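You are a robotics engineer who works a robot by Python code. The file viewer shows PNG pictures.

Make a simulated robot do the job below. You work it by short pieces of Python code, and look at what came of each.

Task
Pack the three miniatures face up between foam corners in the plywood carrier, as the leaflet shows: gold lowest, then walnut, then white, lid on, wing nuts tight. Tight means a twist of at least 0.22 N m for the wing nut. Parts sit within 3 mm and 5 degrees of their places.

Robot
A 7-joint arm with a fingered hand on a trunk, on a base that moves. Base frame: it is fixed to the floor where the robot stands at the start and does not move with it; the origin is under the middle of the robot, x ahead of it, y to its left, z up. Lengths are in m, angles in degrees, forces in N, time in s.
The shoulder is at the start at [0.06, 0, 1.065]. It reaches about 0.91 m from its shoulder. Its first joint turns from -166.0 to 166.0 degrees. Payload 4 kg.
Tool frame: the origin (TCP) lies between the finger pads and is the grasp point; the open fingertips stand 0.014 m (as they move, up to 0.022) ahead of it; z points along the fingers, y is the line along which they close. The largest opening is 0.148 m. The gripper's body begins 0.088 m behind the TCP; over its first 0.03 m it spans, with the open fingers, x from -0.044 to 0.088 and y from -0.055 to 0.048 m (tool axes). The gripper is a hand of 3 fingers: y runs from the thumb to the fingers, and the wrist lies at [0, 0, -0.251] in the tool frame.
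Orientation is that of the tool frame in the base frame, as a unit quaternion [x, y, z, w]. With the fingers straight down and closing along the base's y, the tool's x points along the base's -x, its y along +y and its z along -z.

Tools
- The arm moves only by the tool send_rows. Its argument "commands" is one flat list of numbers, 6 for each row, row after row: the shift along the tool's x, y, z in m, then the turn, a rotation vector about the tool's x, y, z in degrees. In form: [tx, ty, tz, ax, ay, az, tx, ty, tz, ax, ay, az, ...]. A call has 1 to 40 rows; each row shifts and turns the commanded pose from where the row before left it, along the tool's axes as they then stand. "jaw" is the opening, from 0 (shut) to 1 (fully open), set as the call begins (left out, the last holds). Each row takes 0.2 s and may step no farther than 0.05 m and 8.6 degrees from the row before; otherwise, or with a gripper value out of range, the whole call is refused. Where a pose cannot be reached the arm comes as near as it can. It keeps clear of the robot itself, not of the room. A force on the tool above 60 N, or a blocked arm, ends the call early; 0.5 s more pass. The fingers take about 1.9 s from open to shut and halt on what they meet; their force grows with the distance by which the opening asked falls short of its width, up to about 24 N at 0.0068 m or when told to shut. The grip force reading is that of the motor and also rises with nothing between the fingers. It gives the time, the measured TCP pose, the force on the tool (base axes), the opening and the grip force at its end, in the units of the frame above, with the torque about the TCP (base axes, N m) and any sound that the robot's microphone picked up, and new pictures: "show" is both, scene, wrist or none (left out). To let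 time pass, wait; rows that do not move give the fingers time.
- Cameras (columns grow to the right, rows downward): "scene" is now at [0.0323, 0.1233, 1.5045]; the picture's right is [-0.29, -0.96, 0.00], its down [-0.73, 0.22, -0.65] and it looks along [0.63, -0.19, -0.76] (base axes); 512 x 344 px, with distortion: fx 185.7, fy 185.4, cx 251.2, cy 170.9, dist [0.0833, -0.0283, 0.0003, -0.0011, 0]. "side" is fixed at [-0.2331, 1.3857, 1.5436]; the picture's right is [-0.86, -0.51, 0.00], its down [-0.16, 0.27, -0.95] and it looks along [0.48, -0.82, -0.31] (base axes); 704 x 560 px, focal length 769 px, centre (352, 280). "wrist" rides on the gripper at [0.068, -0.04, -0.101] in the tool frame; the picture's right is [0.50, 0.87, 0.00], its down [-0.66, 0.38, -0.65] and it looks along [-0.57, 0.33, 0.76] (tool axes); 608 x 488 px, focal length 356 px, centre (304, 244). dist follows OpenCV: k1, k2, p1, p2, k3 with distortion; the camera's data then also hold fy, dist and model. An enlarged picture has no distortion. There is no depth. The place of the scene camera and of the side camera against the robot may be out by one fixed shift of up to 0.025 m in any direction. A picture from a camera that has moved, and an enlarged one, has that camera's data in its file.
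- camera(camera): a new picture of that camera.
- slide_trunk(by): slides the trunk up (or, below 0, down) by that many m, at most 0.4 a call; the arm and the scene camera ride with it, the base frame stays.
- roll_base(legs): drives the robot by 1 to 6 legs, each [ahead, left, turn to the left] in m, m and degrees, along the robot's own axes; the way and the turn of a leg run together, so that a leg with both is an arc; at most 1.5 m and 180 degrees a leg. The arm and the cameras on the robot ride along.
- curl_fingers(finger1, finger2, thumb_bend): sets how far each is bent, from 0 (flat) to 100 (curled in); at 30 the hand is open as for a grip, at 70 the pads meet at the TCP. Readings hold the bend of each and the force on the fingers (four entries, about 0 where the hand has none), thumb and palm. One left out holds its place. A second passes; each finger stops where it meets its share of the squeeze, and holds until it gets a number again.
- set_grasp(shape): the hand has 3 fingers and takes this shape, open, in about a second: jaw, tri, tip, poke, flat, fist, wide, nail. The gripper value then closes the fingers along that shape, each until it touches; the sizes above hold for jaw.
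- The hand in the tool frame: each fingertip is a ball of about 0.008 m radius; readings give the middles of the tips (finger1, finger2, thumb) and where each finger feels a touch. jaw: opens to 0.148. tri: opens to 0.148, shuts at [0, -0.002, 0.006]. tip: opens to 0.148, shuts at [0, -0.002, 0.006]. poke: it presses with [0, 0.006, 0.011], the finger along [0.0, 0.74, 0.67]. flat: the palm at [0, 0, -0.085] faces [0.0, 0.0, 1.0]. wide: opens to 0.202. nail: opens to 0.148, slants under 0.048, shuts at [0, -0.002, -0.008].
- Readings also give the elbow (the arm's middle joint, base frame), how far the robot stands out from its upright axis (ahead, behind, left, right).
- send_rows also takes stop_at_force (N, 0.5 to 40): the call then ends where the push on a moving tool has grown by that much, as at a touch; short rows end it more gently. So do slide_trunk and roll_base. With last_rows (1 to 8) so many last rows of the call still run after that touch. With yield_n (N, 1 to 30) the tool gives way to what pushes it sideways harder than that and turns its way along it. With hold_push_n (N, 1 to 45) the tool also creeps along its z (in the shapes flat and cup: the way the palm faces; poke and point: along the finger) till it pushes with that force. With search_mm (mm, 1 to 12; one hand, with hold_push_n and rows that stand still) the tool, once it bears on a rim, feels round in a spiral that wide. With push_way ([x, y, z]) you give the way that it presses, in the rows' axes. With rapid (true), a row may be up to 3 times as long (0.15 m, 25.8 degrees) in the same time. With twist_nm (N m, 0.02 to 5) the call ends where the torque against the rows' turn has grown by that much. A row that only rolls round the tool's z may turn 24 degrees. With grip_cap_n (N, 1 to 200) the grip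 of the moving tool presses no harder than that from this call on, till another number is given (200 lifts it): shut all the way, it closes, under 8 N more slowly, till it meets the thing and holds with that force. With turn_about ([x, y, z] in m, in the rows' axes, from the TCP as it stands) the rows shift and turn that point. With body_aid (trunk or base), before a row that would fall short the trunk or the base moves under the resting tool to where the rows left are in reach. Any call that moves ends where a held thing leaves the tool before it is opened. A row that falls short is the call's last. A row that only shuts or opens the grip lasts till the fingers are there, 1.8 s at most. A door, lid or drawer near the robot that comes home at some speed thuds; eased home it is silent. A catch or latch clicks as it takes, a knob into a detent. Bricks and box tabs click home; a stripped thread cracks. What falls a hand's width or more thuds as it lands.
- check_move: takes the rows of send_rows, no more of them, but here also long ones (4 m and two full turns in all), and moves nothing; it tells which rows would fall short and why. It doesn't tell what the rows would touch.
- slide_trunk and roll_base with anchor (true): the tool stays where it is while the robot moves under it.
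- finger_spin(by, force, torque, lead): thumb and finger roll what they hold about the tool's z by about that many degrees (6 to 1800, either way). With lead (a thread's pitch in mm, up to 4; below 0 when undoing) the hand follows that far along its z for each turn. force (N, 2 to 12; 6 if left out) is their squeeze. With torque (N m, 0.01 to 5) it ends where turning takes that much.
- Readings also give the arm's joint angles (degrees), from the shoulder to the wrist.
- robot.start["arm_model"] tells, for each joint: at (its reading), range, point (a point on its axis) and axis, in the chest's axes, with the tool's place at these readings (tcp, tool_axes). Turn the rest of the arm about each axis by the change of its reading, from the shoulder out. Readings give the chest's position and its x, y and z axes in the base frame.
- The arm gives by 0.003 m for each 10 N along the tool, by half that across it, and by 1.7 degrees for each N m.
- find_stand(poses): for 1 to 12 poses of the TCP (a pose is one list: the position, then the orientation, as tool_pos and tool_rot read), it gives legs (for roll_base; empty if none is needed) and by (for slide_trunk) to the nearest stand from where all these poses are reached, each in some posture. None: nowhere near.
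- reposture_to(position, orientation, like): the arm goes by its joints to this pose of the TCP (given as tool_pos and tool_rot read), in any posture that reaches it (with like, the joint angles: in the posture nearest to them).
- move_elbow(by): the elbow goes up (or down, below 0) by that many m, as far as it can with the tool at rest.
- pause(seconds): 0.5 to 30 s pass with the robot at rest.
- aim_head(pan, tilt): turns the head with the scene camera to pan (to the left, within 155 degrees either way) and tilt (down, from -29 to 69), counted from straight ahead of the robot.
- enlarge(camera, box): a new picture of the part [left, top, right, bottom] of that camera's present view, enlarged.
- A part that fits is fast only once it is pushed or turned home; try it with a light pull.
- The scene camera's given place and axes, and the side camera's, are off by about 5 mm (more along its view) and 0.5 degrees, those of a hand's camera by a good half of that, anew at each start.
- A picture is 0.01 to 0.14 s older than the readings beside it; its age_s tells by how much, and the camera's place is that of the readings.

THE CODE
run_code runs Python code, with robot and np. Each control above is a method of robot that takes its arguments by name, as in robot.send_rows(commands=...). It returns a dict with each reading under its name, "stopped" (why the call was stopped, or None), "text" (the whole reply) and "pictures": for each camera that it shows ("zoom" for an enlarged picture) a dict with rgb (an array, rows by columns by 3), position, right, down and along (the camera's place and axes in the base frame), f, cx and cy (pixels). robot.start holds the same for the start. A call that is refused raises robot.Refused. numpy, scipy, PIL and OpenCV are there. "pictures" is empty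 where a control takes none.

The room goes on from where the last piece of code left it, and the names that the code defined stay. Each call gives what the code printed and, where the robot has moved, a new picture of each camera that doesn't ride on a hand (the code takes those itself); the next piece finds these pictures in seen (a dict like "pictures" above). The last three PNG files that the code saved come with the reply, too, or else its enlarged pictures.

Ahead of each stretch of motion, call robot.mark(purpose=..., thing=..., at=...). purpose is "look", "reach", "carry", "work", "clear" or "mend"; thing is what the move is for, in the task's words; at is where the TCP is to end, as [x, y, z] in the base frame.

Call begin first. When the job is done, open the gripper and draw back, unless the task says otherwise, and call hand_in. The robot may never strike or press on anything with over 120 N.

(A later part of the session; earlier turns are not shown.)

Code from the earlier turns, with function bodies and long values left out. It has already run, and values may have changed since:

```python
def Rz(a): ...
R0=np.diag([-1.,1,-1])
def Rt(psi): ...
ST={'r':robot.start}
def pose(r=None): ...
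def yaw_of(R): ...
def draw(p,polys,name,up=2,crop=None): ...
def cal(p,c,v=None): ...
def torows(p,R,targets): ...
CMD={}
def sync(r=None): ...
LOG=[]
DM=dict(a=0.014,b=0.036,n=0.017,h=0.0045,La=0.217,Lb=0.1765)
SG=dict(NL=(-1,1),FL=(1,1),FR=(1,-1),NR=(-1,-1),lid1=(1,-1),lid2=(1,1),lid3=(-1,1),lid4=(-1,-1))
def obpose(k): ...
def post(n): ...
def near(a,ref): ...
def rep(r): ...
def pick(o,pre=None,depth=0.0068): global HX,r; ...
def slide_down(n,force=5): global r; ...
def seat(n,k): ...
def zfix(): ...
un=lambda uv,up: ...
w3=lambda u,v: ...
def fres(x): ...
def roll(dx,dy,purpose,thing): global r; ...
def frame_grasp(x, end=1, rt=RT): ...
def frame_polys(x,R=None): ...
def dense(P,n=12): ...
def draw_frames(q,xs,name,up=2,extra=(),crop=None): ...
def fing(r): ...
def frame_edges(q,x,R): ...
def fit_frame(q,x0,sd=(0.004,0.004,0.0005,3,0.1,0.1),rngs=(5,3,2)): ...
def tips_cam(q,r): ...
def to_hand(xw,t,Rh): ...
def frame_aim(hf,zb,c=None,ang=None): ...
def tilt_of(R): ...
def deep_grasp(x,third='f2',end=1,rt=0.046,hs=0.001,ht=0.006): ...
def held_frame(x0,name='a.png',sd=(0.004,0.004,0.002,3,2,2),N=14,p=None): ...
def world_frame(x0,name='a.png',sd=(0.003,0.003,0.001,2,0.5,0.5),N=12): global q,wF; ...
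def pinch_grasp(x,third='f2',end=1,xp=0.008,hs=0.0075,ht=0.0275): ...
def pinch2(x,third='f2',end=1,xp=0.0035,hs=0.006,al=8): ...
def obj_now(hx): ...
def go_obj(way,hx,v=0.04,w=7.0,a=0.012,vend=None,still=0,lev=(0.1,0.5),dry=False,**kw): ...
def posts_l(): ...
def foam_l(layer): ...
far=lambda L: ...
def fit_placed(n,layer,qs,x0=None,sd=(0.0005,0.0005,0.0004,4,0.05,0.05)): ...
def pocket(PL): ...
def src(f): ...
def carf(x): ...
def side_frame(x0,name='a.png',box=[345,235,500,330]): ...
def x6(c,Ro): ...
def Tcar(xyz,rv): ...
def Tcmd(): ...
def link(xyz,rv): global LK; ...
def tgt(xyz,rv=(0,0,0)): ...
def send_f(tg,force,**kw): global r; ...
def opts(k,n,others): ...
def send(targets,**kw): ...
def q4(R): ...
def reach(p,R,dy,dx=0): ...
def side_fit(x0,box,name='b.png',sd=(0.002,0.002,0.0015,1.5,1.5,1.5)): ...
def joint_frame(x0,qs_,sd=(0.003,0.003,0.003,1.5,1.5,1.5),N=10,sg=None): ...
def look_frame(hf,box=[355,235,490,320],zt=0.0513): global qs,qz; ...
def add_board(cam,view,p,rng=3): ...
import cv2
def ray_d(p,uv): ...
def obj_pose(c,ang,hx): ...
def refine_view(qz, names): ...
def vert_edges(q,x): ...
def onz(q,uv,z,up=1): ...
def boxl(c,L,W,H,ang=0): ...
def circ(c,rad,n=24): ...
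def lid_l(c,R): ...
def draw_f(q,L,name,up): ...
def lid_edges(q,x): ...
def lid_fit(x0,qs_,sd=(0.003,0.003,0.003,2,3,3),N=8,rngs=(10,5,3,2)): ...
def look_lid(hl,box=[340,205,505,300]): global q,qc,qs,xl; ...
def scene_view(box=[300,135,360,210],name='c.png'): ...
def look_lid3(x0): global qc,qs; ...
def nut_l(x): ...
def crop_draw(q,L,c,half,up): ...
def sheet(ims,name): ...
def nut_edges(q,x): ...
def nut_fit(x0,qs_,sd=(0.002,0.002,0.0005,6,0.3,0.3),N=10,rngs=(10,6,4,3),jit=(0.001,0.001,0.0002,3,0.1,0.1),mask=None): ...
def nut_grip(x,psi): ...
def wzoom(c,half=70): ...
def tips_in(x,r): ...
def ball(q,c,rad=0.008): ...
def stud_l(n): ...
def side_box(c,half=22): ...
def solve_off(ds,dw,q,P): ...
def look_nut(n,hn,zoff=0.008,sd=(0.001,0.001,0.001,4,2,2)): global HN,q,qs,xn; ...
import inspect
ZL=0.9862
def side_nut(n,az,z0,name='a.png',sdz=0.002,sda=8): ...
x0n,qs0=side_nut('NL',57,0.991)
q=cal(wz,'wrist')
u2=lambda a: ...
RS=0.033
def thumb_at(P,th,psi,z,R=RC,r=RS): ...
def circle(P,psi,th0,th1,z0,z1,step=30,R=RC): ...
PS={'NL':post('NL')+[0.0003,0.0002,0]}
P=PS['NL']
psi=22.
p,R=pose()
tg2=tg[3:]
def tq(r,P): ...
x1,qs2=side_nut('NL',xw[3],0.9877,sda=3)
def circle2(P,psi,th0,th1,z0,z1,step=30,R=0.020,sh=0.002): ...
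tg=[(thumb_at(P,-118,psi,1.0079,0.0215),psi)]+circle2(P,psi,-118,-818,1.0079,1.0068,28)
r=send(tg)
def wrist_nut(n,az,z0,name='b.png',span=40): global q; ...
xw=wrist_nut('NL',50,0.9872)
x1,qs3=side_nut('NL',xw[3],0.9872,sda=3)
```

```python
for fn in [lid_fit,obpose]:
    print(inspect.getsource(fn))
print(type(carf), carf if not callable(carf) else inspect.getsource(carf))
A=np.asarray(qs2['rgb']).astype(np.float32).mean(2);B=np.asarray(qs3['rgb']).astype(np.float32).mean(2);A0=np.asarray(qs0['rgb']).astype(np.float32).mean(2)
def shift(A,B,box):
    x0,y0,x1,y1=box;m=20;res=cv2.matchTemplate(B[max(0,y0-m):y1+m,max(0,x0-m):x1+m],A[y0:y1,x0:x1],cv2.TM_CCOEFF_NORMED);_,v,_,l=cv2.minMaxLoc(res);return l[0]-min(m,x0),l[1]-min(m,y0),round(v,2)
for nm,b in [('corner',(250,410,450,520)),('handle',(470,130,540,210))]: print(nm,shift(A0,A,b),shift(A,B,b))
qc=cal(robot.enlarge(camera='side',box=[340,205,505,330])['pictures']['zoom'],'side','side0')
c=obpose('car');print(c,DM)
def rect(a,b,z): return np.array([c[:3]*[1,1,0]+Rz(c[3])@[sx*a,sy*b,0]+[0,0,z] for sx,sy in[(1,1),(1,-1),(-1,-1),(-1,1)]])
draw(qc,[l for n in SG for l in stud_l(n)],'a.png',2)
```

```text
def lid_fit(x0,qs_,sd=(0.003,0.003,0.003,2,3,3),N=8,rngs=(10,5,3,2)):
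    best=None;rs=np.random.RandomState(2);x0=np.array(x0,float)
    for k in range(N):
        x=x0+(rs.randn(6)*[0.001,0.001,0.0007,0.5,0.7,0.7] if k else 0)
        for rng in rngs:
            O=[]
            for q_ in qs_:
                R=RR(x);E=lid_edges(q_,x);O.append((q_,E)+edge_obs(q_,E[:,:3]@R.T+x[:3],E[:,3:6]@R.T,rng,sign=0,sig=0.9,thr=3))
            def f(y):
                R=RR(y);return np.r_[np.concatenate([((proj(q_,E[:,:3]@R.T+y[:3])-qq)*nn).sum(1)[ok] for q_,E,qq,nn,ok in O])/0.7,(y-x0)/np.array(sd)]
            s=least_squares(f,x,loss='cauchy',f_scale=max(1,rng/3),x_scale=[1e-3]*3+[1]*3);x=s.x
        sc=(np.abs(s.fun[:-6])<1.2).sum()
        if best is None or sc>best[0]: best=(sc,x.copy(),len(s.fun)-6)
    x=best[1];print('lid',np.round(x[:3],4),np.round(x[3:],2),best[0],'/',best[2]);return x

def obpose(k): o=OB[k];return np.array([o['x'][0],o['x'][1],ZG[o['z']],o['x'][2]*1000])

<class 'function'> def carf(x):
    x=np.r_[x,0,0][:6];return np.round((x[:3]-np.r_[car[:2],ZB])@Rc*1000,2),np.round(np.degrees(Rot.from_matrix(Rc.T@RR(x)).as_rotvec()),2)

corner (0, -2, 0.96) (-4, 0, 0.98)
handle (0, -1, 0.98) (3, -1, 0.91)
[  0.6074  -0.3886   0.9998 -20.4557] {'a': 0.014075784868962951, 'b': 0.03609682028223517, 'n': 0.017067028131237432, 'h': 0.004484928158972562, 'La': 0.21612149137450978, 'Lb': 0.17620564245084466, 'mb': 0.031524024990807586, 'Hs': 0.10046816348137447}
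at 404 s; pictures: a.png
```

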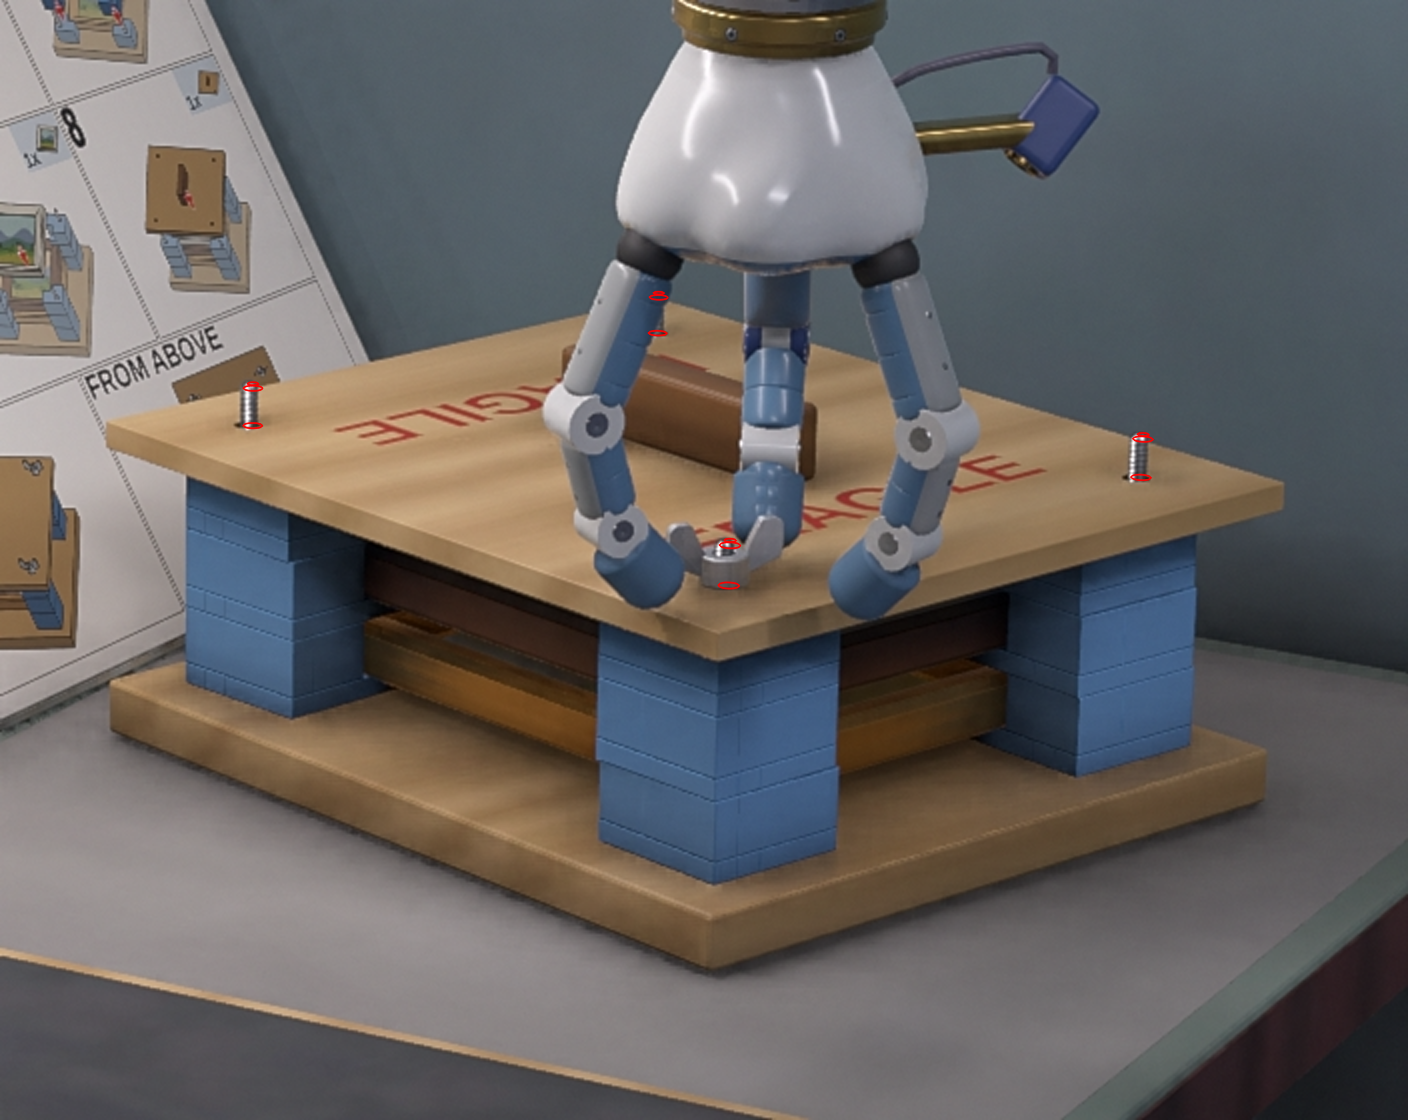

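```python
def egg(S,psi,th,z,R=0.0205,Rf=0.016):
    a=np.radians(th-(270+psi));c_,s_=np.cos(a),np.sin(a)
    p=S+(Rf if c_>0 else R)*c_*u2(270+psi)+R*s_*u2(psi)-(RS+0.002)*u2(270+psi);p[2]=z;return (p,psi)
def pair_at(S,psi,z): p=S-0.0097*u2(330+psi);p[2]=z;return p
S=PS['NL']=PS['NL']+[0.0018,0.0017,0];P=S
tg=[(thumb_at(S,th,psi,1.007,R_),psi) for th,R_ in [(-97,0.026),(-108,0.031),(-127,0.032),(-148,0.031),(-171,0.028),(-197,0.024),(-225,0.0212)]]
tg+=[egg(S,psi,th,1.0068) for th in np.linspace(-253,-478,9)]
pe=pair_at(S,psi,1.0042);pl=tg[-1][0]
tg+=[(pl+(pe-pl)*k,psi) for k in(0.3,0.75,1.0)]
print(np.round(np.diff(np.array([CMD['p']]+[t[0] for t in tg]),axis=0)*1000,1))
robot.mark(purpose='work',thing='wing nut',at=[float(v) for v in tg[-1][0]])
r=send(tg,grip_cap_n=15);rep(r);fing(r)
xw=wrist_nut('NL',35,0.9867,span=20)
x1,qs4=side_nut('NL',xw[3],0.9867,sda=3)
```

```text
[[ 2.2 -6.2  0.2]
 [-6.4 -3.7  0. ]
 [-9.7  3.9  0. ]
 [-7.   9.1  0. ]
 [-1.4 12.   0. ]
 [ 4.7 11.4  0. ]
 [ 8.   8.   0. ]
 [ 9.   4.6 -0.2]
 [ 9.9  0.5  0. ]
 [ 9.  -4.2  0. ]
 [ 6.  -8.   0. ]
 [ 0.7 -7.9  0. ]
 [-3.9 -7.9  0. ]
 [-7.7 -6.   0. ]
 [-9.5 -2.7  0. ]
 [-9.2  1.2  0. ]
 [ 4.3 -4.7 -0.8]
 [ 6.4 -7.1 -1.2]
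 [ 3.6 -3.9 -0.7]]
t 408.0 stop None p [ 0.5292 -0.2616  1.0032] err [-0.3  3.5 -1. ] rot [-0.18 -0.27  0.01] F [0.5, -0.5, -1.4] T [0.02, 0.02, 0.0] gap 0.0491 ff [0.0, 0.1, 0.0, 0.0, 0.0, 0.1]
bend [57.0, 57.0, 57.0] r [0.0317, 0.0323, 0.0336] [[0.0274, 0.0159, 0.0052], [-0.0279, 0.0162, 0.0056], [0.0002, -0.0336, 0.0054]] ff [0.0, 0.1, 0.0, 0.0, 0.0, 0.1] None
wrist nut 48 [ 0.09  2.56 -1.39] 48.5
nut [ 538.62 -268.17  986.67] [50.6 -0.  -0. ] 57 / 111
gap mm 0.47 xy off [1.63 0.15]
at 408 s; pictures: scene, side, b.png, _t.png, a.png
```

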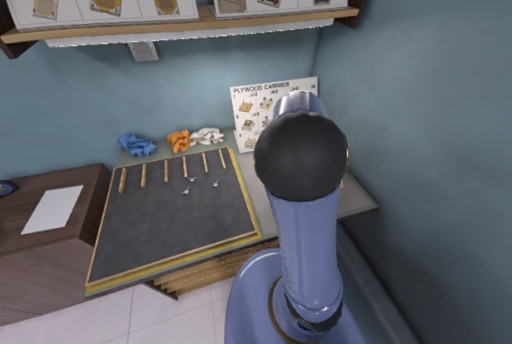

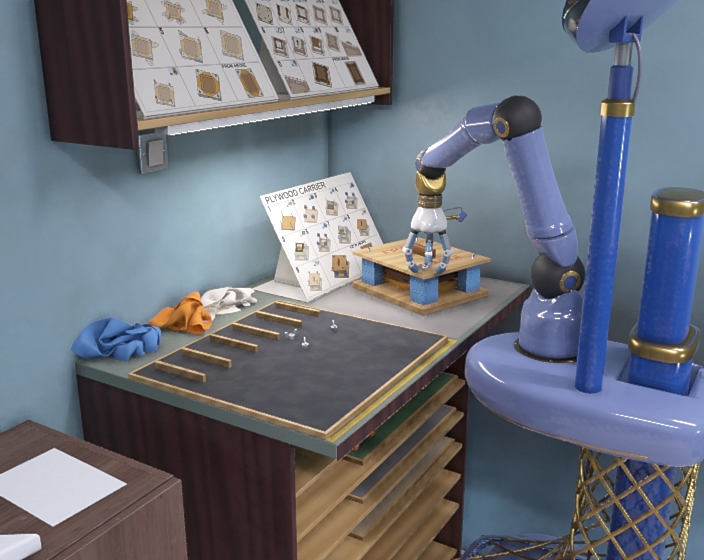

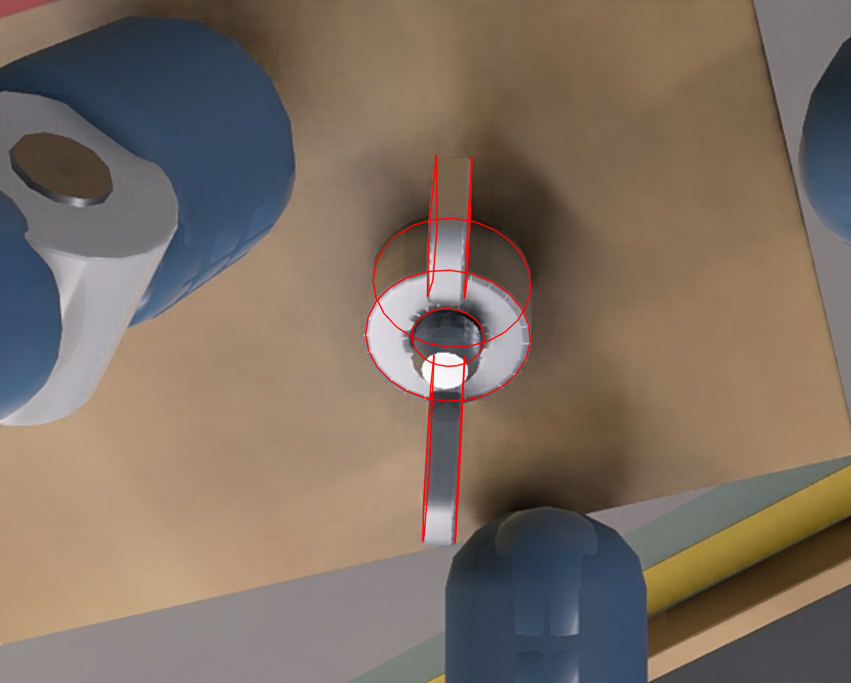

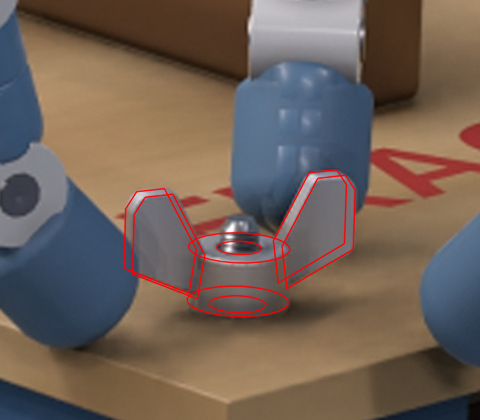

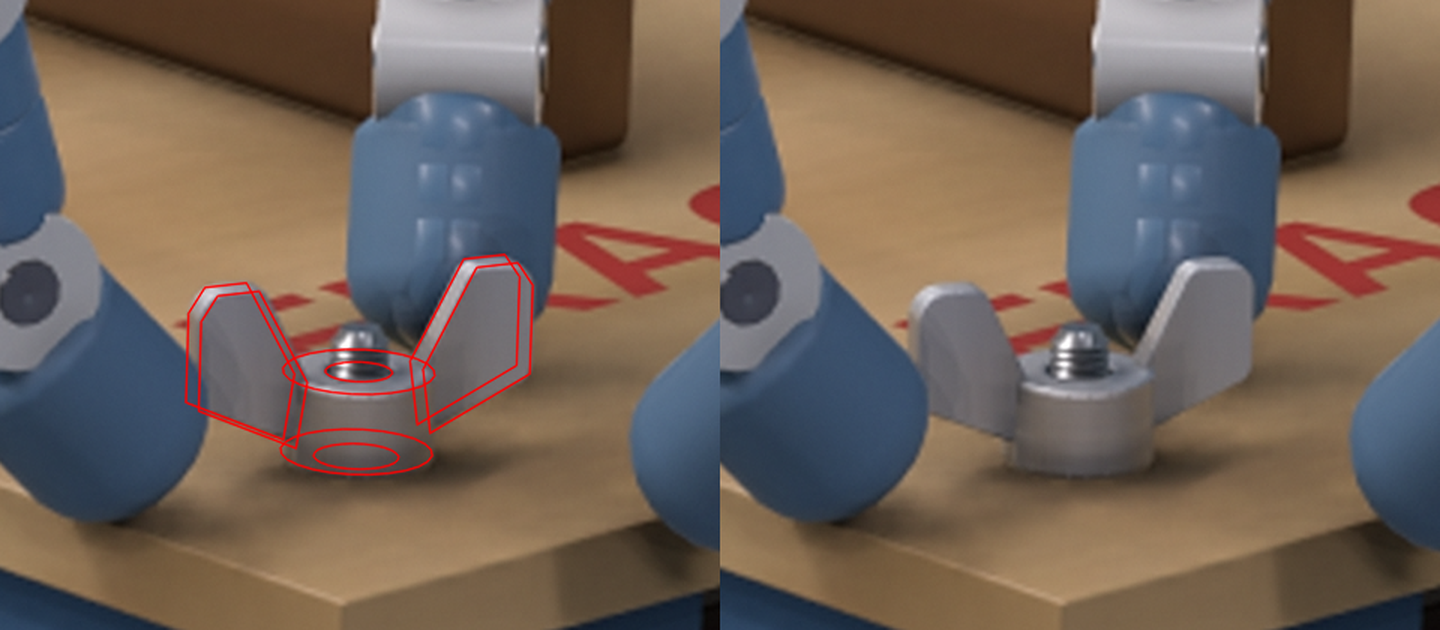

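```python
robot.mark(purpose='work',thing='wing nut',at=[float(v) for v in CMD['p']])
r=robot.curl_fingers(finger2=73,thumb_bend=73);ST['r']=r;rep(r);fing(r)
def tips_w(r,S):
    p,R=pose(r);T=p+np.array(r['fingertips'])@R.T-np.r_[S[:2],ZL];print('tips rel stud',np.round(T*1000,1),'R',np.round(np.hypot(T[:,0],T[:,1])*1000,1),'az',np.round(np.degrees(np.arctan2(T[:,1],T[:,0]))))
tips_w(r,S)
xw=wrist_nut('NL',40,0.9867,span=10)
x1,qs5=side_nut('NL',xw[3],0.9867,sda=3)
```

```text
t 409.2 stop None p [ 0.53   -0.2654  1.0028] err [ 0.5 -0.3 -1.4] rot [-0.27 -0.4  -0.1 ] F [3.3, -5.3, -1.0] T [-0.03, -0.02, 0.04] gap 0.0262 ff [0.0, 2.8, 0.0, 0.0, 8.3, 0.0]
bend [57.0, 65.0, 68.0] r [0.0317, 0.0153, 0.0145] [[0.0274, 0.0159, 0.0052], [-0.0126, 0.0087, 0.0071], [0.0, -0.0145, 0.007]] ff [0.0, 2.8, 0.0, 0.0, 8.3, 0.0] [None, [-0.0105, 0.0038, 0.0062], [-0.0005, -0.0084, 0.0064]]
tips rel stud [[-40.4   5.5  11.2]
 [ -0.6  13.8   9.5]
 [ -3.6 -12.5   9.7]] R [40.8 13.8 13. ] az [ 172.   92. -106.]
wrist nut 38 [-0.46  1.07 -1.18] 46.3
nut [ 538.28 -268.2   986.39] [51.9  0.   0. ] 32 / 111
gap mm 0.19 xy off [1.28 0.11]
at 409 s; pictures: scene, side, b.png, _t.png, a.png
```

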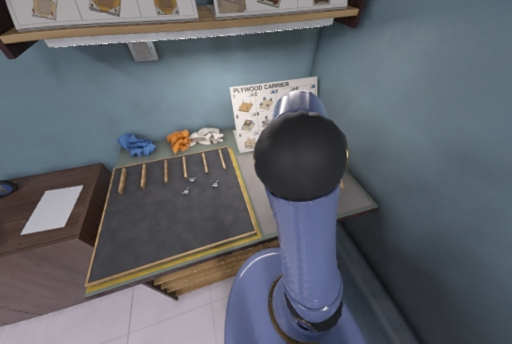

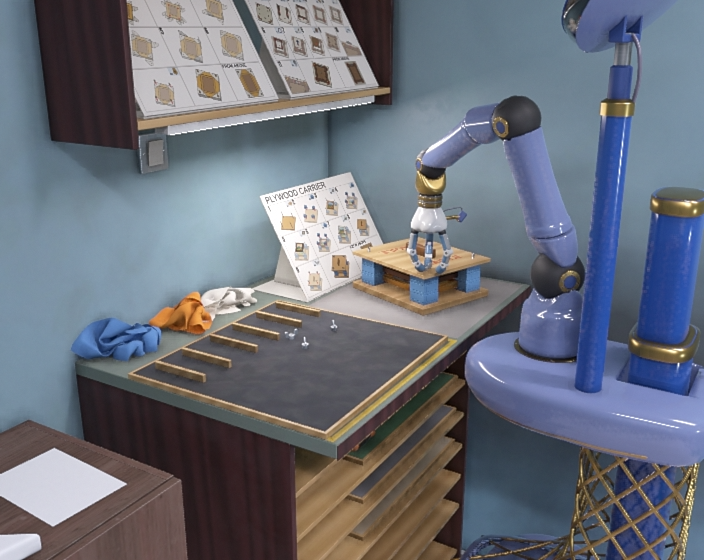

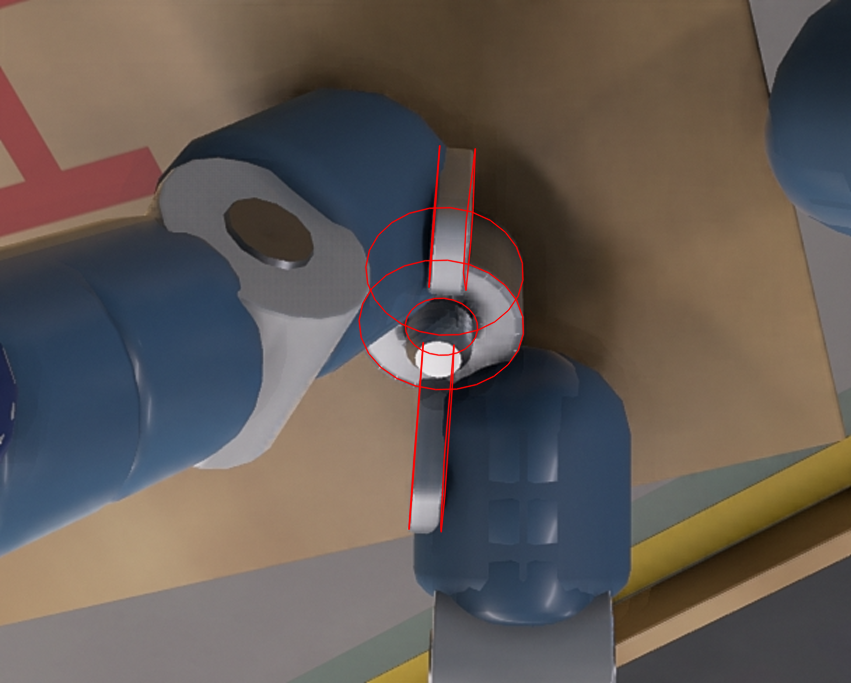

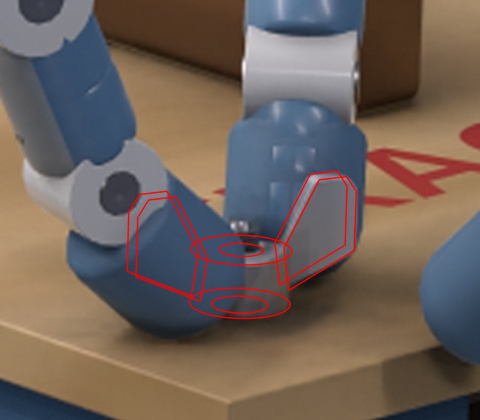

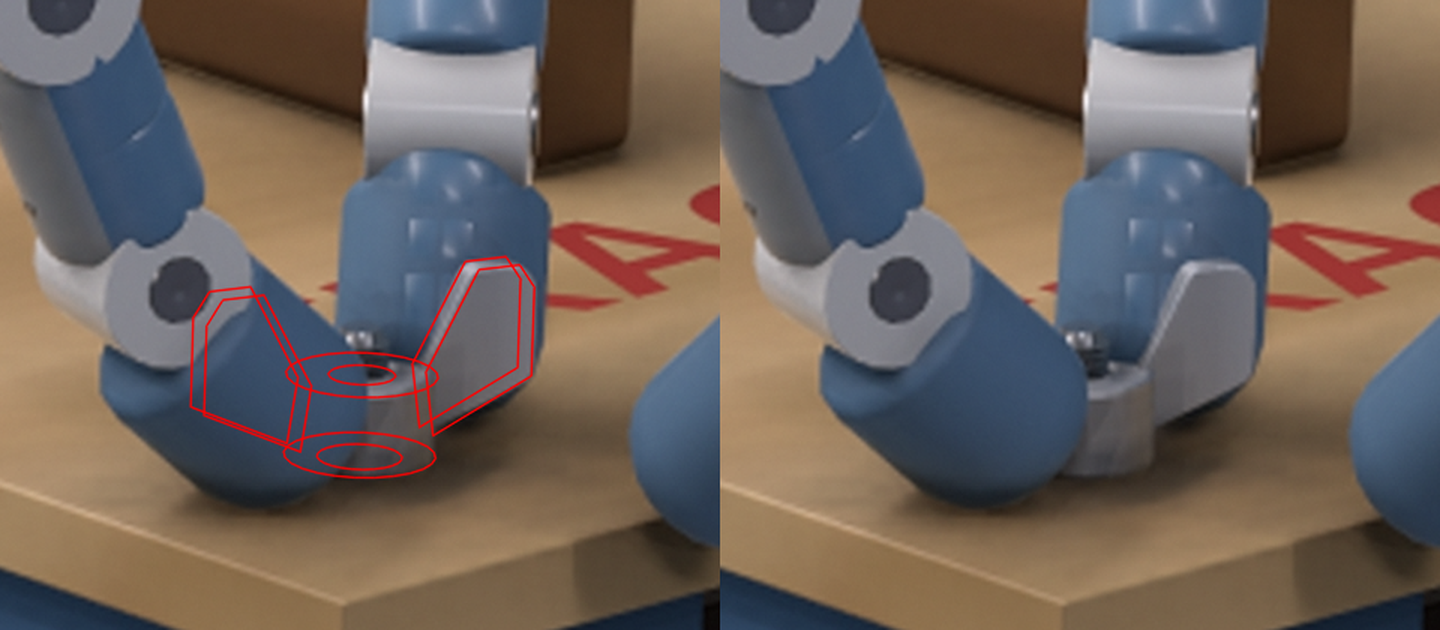

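```python
r=robot.pause(seconds=0.5);ST['r']=r;rep(r);fing(r);tips_w(r,S);print(tq(r,S))
```

```text
t 409.7 stop None p [ 0.53   -0.265   1.0029] err [ 0.5  0.1 -1.3] rot [-0.27 -0.4  -0.1 ] F [3.5, -5.4, -0.3] T [-0.02, -0.03, 0.03] gap 0.0266 ff [0.0, 4.5, 0.0, 0.0, 9.3, 0.1]
bend [57.0, 66.0, 68.0] r [0.0317, 0.0151, 0.0145] [[0.0274, 0.0159, 0.0052], [-0.013, 0.0077, 0.0068], [0.0, -0.0145, 0.007]] ff [0.0, 4.5, 0.0, 0.0, 9.3, 0.1] [None, [-0.0106, 0.0034, 0.0081], [-0.0006, -0.0102, 0.0069]]
tips rel stud [[-40.4   5.9  11.3]
 [  0.1  13.4   9.9]
 [ -3.6 -12.1   9.8]] R [40.8 13.4 12.6] az [ 172.   89. -107.]
0.07414994406396591
at 410 s; pictures: scene, side
```

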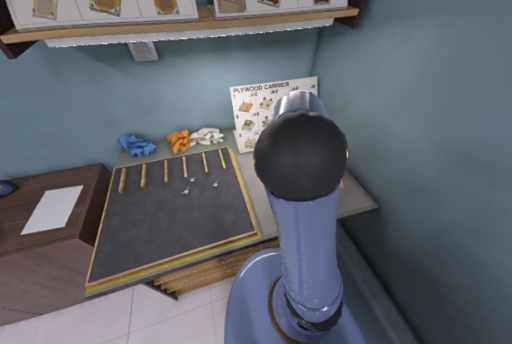

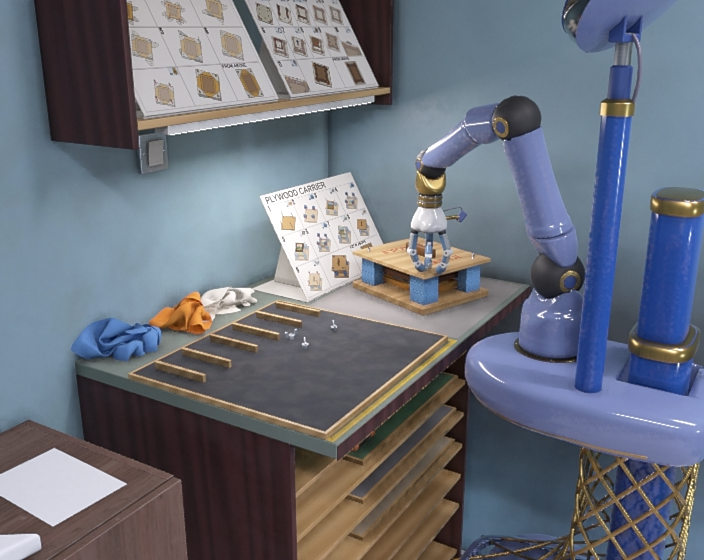

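```python
S=PS['NL']=PS['NL']+[-0.001,0.0004,0]
def twist(S,deg,step,nm=None,still=0,dz=0):
    global r
    a=CMD['R'].T@(np.r_[S[:2],CMD['p'][2]]-CMD['p']);n=int(round(deg/step));kw={} if nm is None else dict(twist_nm=nm)
    y0=CMD['y'];pc0=CMD['p'].copy();R_0=CMD['R'].copy();Rm0=pose()[1]
    r=robot.send_rows(commands=[0,0,dz/n,0,0,float(step)]*n+[0.]*6*still,turn_about=[float(v) for v in a],**kw);ST['r']=r;LOG.append((dict(CMD),{k:v for k,v in r.items() if k!='pictures'}))
    M=pose(r)[1]@R0;ym=np.degrees(np.arctan2(M[1,0],M[0,0]))
    d=n*step
    if r['stopped']: d=(y0-ym+10)%360-10
    CMD['p']=np.r_[S[:2],0]+Rz(-d)@(pc0-np.r_[S[:2],0])-[0,0,dz*d/(n*step)];CMD['R']=Rz(-d)@R_0;CMD['y']=y0-d
    rep(r);fing(r);tips_w(r,S);print('turned',round(d,1),'psi',round(CMD['y'],1),'torque about stud %.3f'%tq(r,S));return r
robot.mark(purpose='work',thing='wing nut',at=[float(v) for v in pair_at(S,-100,1.003)])
r=twist(S,216,6,0.14);print(r['text'][-400:])
xw=wrist_nut('NL',CMD['y']+24,0.9862,span=20)
x1,qs5=side_nut('NL',xw[3],0.9862,sda=3)
```

```text
t 413.1 stop stopped in row 13: the torque grew by the amount asked; the commanded pose is now the measured one p [ 0.536  -0.2589  1.0022] err [-0.2 -1.3 -2. ] rot [-0.24 -0.52  0.  ] F [-0.8, -3.7, 0.2] T [-0.03, -0.01, 0.12] gap 0.0264 ff [0.1, 6.1, 0.0, 0.0, 8.4, 0.1]
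bend [57.0, 66.0, 68.0] r [0.0317, 0.014, 0.0145] [[0.0274, 0.0159, 0.0052], [-0.0104, 0.0093, 0.0072], [0.0, -0.0145, 0.007]] ff [0.1, 6.1, 0.0, 0.0, 8.4, 0.1] [None, [-0.0135, 0.0055, 0.0052], [0.002, -0.0103, 0.0069]]
tips rel stud [[ -7.9  38.2  10.6]
 [ 11.8   5.3   8.9]
 [-13.   -2.4   8.9]] R [39.  12.9 13.2] az [ 102.   24. -170.]
turned 71.3 psi -49.3 torque about stud 0.133
z of: [290.0, -100.0]
trunk travel left (down, up): [-0.501, 0.089]
robot x, y, heading: [0.119, -0.1608, -0.5]
stands out: [0.475, 0.352, 0.318, 0.308]
chest position: [0.1171, -0.1559, 1.065]
chest axes: [[1.0, -0.0063, 0.0], [0.0063, 1.0, 0.0003], [0.0, -0.0003, 1.0]]
head pan, tilt: [-16.7, 49.2]
stopped in row 13: the torque grew by the amount asked; the commanded pose is now the measured one
wrist nut 34 [-0.19  0.36 -1.57] -30.5
nut [ 537.22 -268.23  987.12] [-31.6  -0.   -0. ] 39 / 109
gap mm 0.92 xy off [0.23 0.09]
at 413 s; pictures: scene, side, b.png, _t.png, a.png
```

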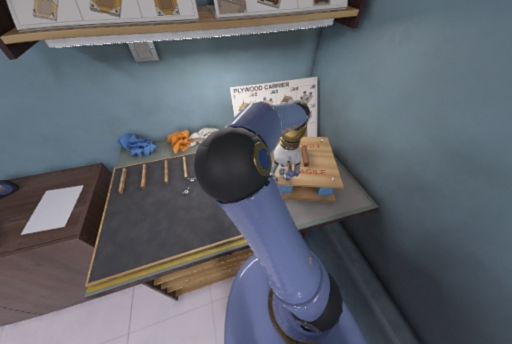

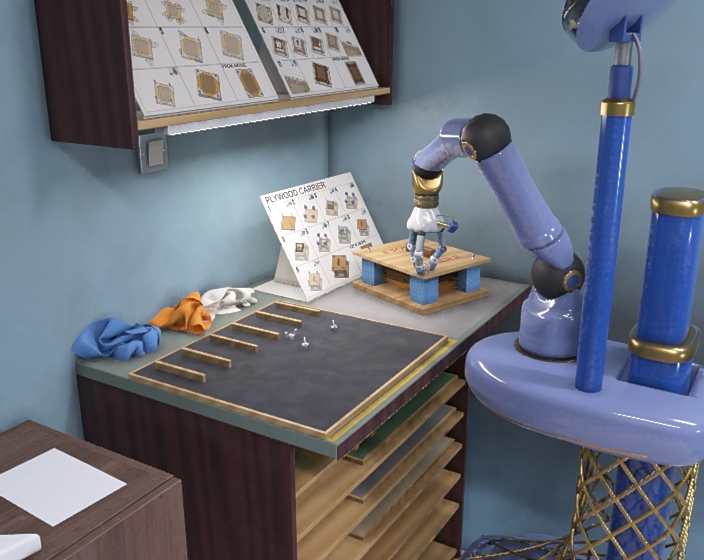

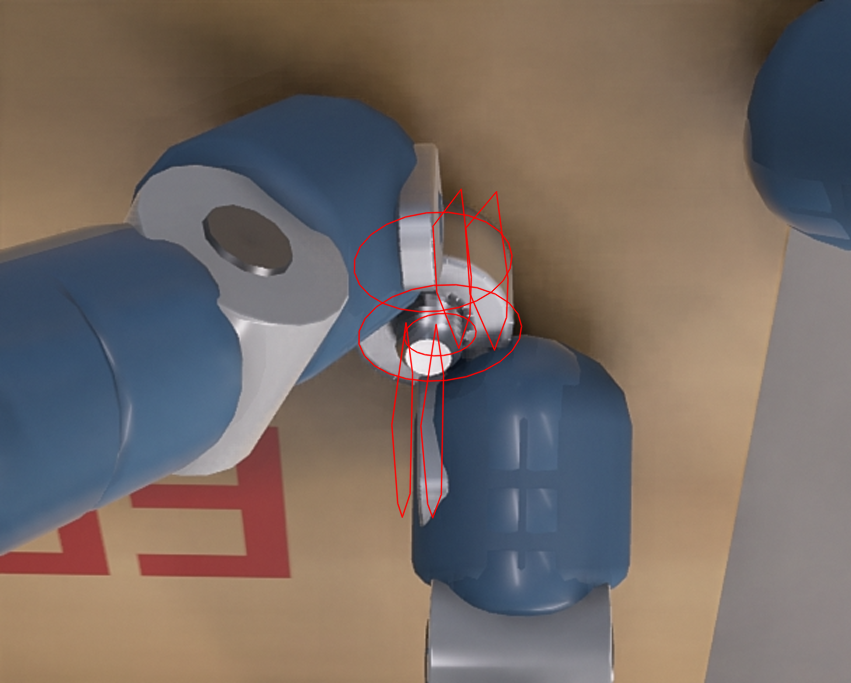

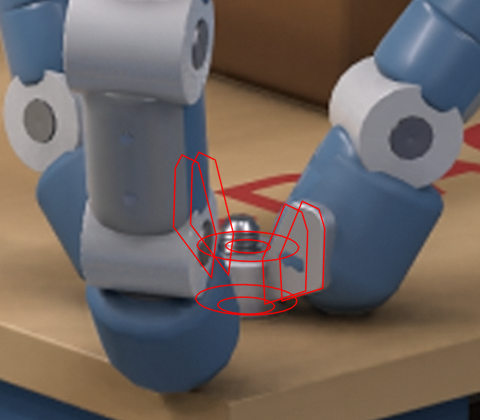

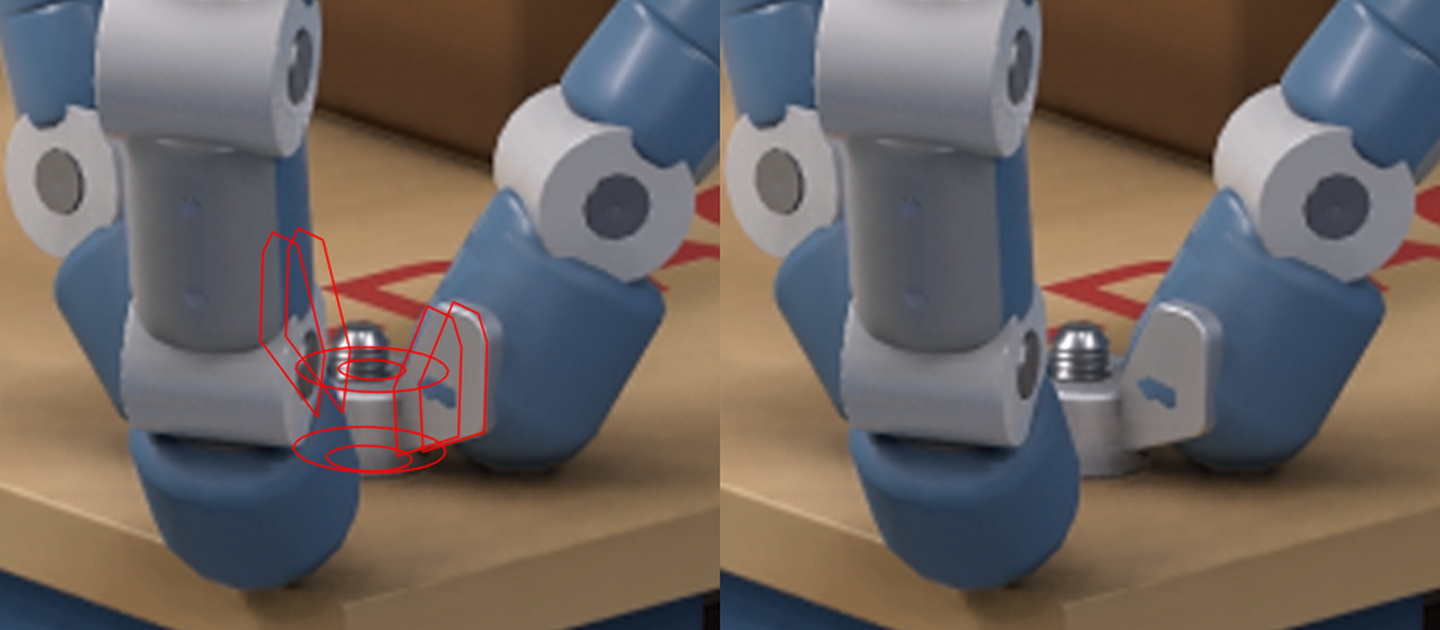

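```python
def resync():
    p,R=pose();y=CMD['y'];CMD['p']=p;CMD['R']=R;CMD['y']=near(yaw_of(R),y)
resync()
r=twist(S,16,2,0.19,still=3);print(r['text'][-250:])
q=cal(wzoom(np.r_[S[:2],0.996],80),'wrist');draw(q,[],'b.png',1.4)
```

```text
t 415.7 stop None p [ 0.5388 -0.2607  1.0046] err [ 0.8 -2.1  2.4] rot [-0.13  0.08  0.1 ] F [-1.0, -6.0, 0.4] T [-0.1, 0.03, 0.22] gap 0.0266 ff [0.1, 7.0, 0.0, 0.0, 11.2, 0.1]
bend [57.0, 67.0, 68.0] r [0.0317, 0.0144, 0.0145] [[0.0274, 0.0159, 0.0052], [-0.009, 0.0113, 0.0072], [0.0, -0.0145, 0.007]] ff [0.1, 7.0, 0.0, 0.0, 11.2, 0.1] [None, [-0.0161, 0.0083, 0.002], [0.0025, -0.0097, 0.0073]]
tips rel stud [[  3.7  36.8  12.9]
 [ 14.8   1.8  11.3]
 [-12.4  -0.8  11.4]] R [37.  14.9 12.4] az [  84.    7. -176.]
turned 16 psi -65.3 torque about stud 0.221
-0.501, 0.089]
robot x, y, heading: [0.1191, -0.1609, -0.5]
stands out: [0.473, 0.352, 0.318, 0.308]
chest position: [0.1184, -0.1561, 1.0659]
chest axes: [[1.0, -0.0066, 0.0], [0.0066, 1.0, 0.0005], [0.0, -0.0005, 1.0]]
head pan, tilt: [-16.7, 49.2]
at 416 s; pictures: scene, side, b.png
```

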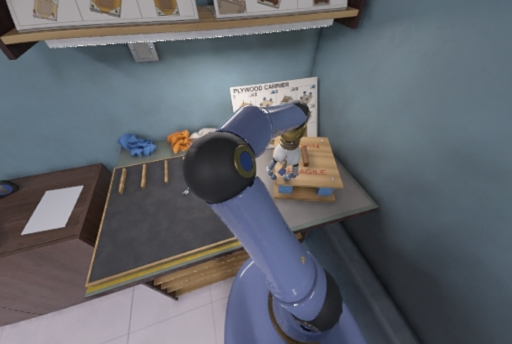

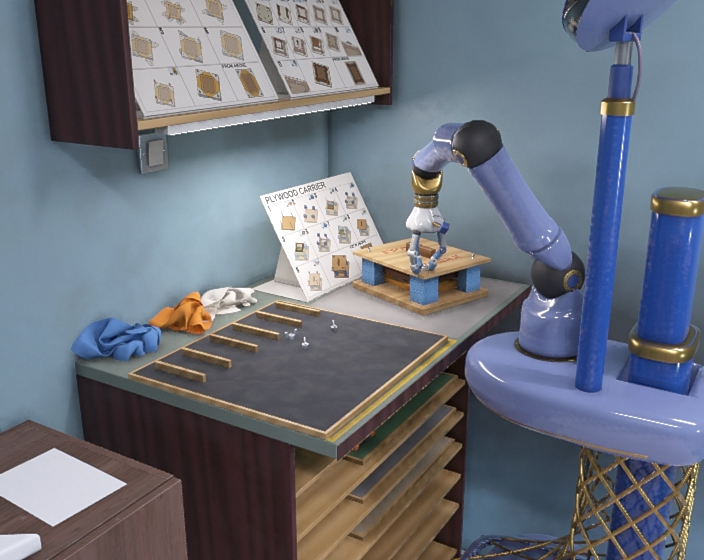

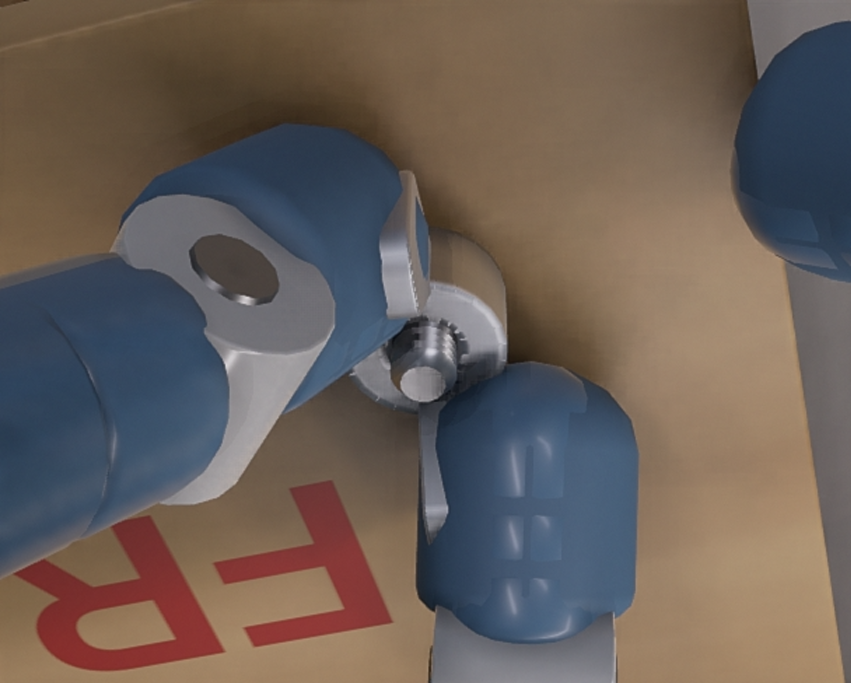

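```python
def wing_az(az0,name='b.png'):
    return wrist_nut(CUR,az0,ZL,name=name,span=10)
CUR='NL'
resync()
xa=wing_az(-28,'a.png')
r=twist(S,16,2,0.15,still=3);print(r['text'][-150:])
xb=wing_az(-38)
```

```text
wrist nut 33 [ 1.11 -1.22 -0.12] -31.0
t 418.4 stop None p [ 0.5391 -0.2608  1.0038] err [-1.1  0.3 -0.8] rot [-0.1  -0.41  0.27] F [-1.3, -4.5, 0.2] T [-0.09, 0.07, 0.21] gap 0.0266 ff [0.0, 8.1, 0.0, 0.1, 12.1, 0.0]
bend [57.0, 68.0, 68.0] r [0.0317, 0.0149, 0.0145] [[0.0274, 0.0159, 0.0052], [-0.0069, 0.0132, 0.0057], [0.0, -0.0145, 0.007]] ff [0.0, 8.1, 0.0, 0.1, 12.1, 0.0] [None, [-0.0164, 0.0098, 0.0013], [0.0027, -0.0115, 0.0068]]
tips rel stud [[ 12.4  34.7  12.2]
 [ 15.2   0.4  12.1]
 [-13.2   2.8  10.5]] R [36.9 15.2 13.5] az [ 70.   2. 168.]
turned 16 psi -81.2 torque about stud 0.212
]
chest position: [0.1184, -0.156, 1.0659]
chest axes: [[1.0, -0.0066, 0.0], [0.0066, 1.0, 0.0004], [0.0, -0.0004, 1.0]]
head pan, tilt: [-16.7, 49.2]
wrist nut 36 [ 0.2  -0.38  0.49] -39.2
at 418 s; pictures: scene, side, a.png, b.png
```

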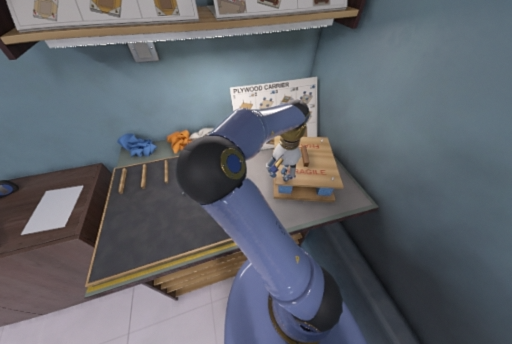

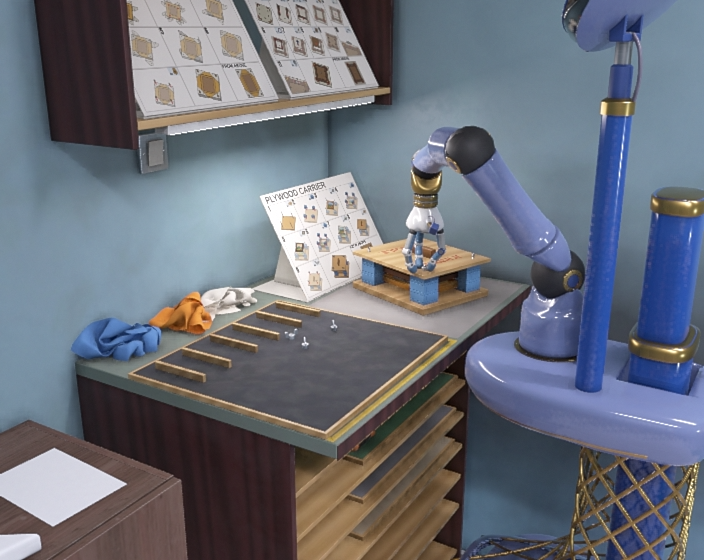

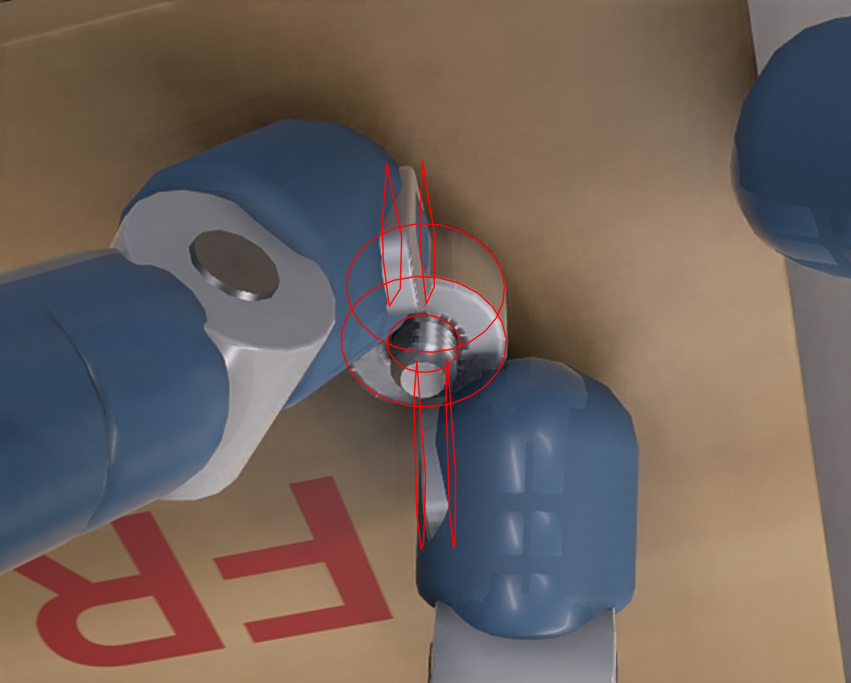

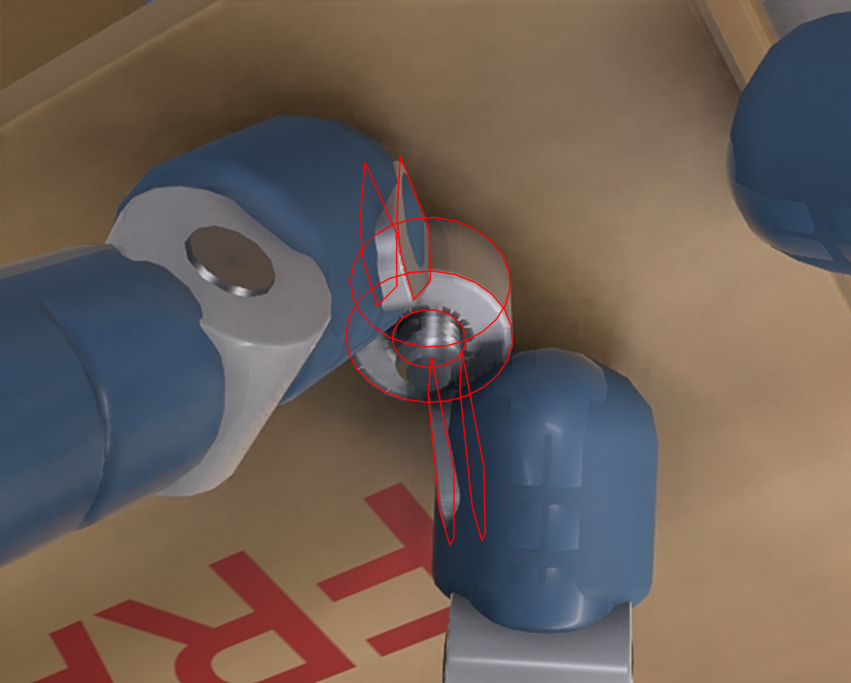

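```python
for k in range(2):
    r=robot.pause(seconds=0.5);ST['r']=r;print(r['ft_force'],r['wrist_torque'],r['finger forces'],'%.3f'%tq(r,S))
print(r['text'][-200:])
qc2=cal(robot.enlarge(camera='side',box=[340,205,505,330])['pictures']['zoom'],'side','side0')
g=lambda q_:np.asarray(q_['rgb']).astype(np.float32).mean(2)
for nm,b in [('FL',(45,185,145,250)),('NR',(550,205,650,275)),('NLbase',(300,400,420,490)),('FLbase',(45,310,160,380))]: print(nm,shift(g(qc),g(qc2),b))
draw(qc2,[l for n in SG for l in stud_l(n)],'a.png',2)
# free-air torque noise
fr=[(l[1]['wrist_torque'][2]) for l in LOG if 'finger forces' in l[1] and max(l[1]['finger forces'])<0.3];print(np.mean(fr),np.std(fr),np.round(fr[-20:],2))
```

```text
[-1.0, -5.3, -0.5] [-0.04, 0.05, 0.27] [0.0, 8.1, 0.0, 0.0, 12.1, 0.0] 0.270
[-1.5, -4.5, 0.1] [-0.03, 0.07, 0.28] [0.0, 8.0, 0.1, 0.0, 12.1, 0.1] 0.283
609, -0.5]
stands out: [0.473, 0.352, 0.318, 0.308]
chest position: [0.1184, -0.156, 1.0659]
chest axes: [[1.0, -0.0066, 0.0], [0.0066, 1.0, 0.0004], [0.0, -0.0004, 1.0]]
head pan, tilt: [-16.7, 49.2]
FL (0, 0, 0.99)
NR (0, 0, 0.98)
NLbase (0, 0, 0.99)
FLbase (0, 0, 0.99)
0.0007692307692307692 0.02002365465049101 [ 0.01 -0.01  0.    0.02  0.    0.   -0.02  0.03  0.   -0.02  0.    0.02  0.02 -0.02  0.    0.03  0.01  0.03  0.01  0.  ]
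at 419 s; pictures: scene, side, a.png
```

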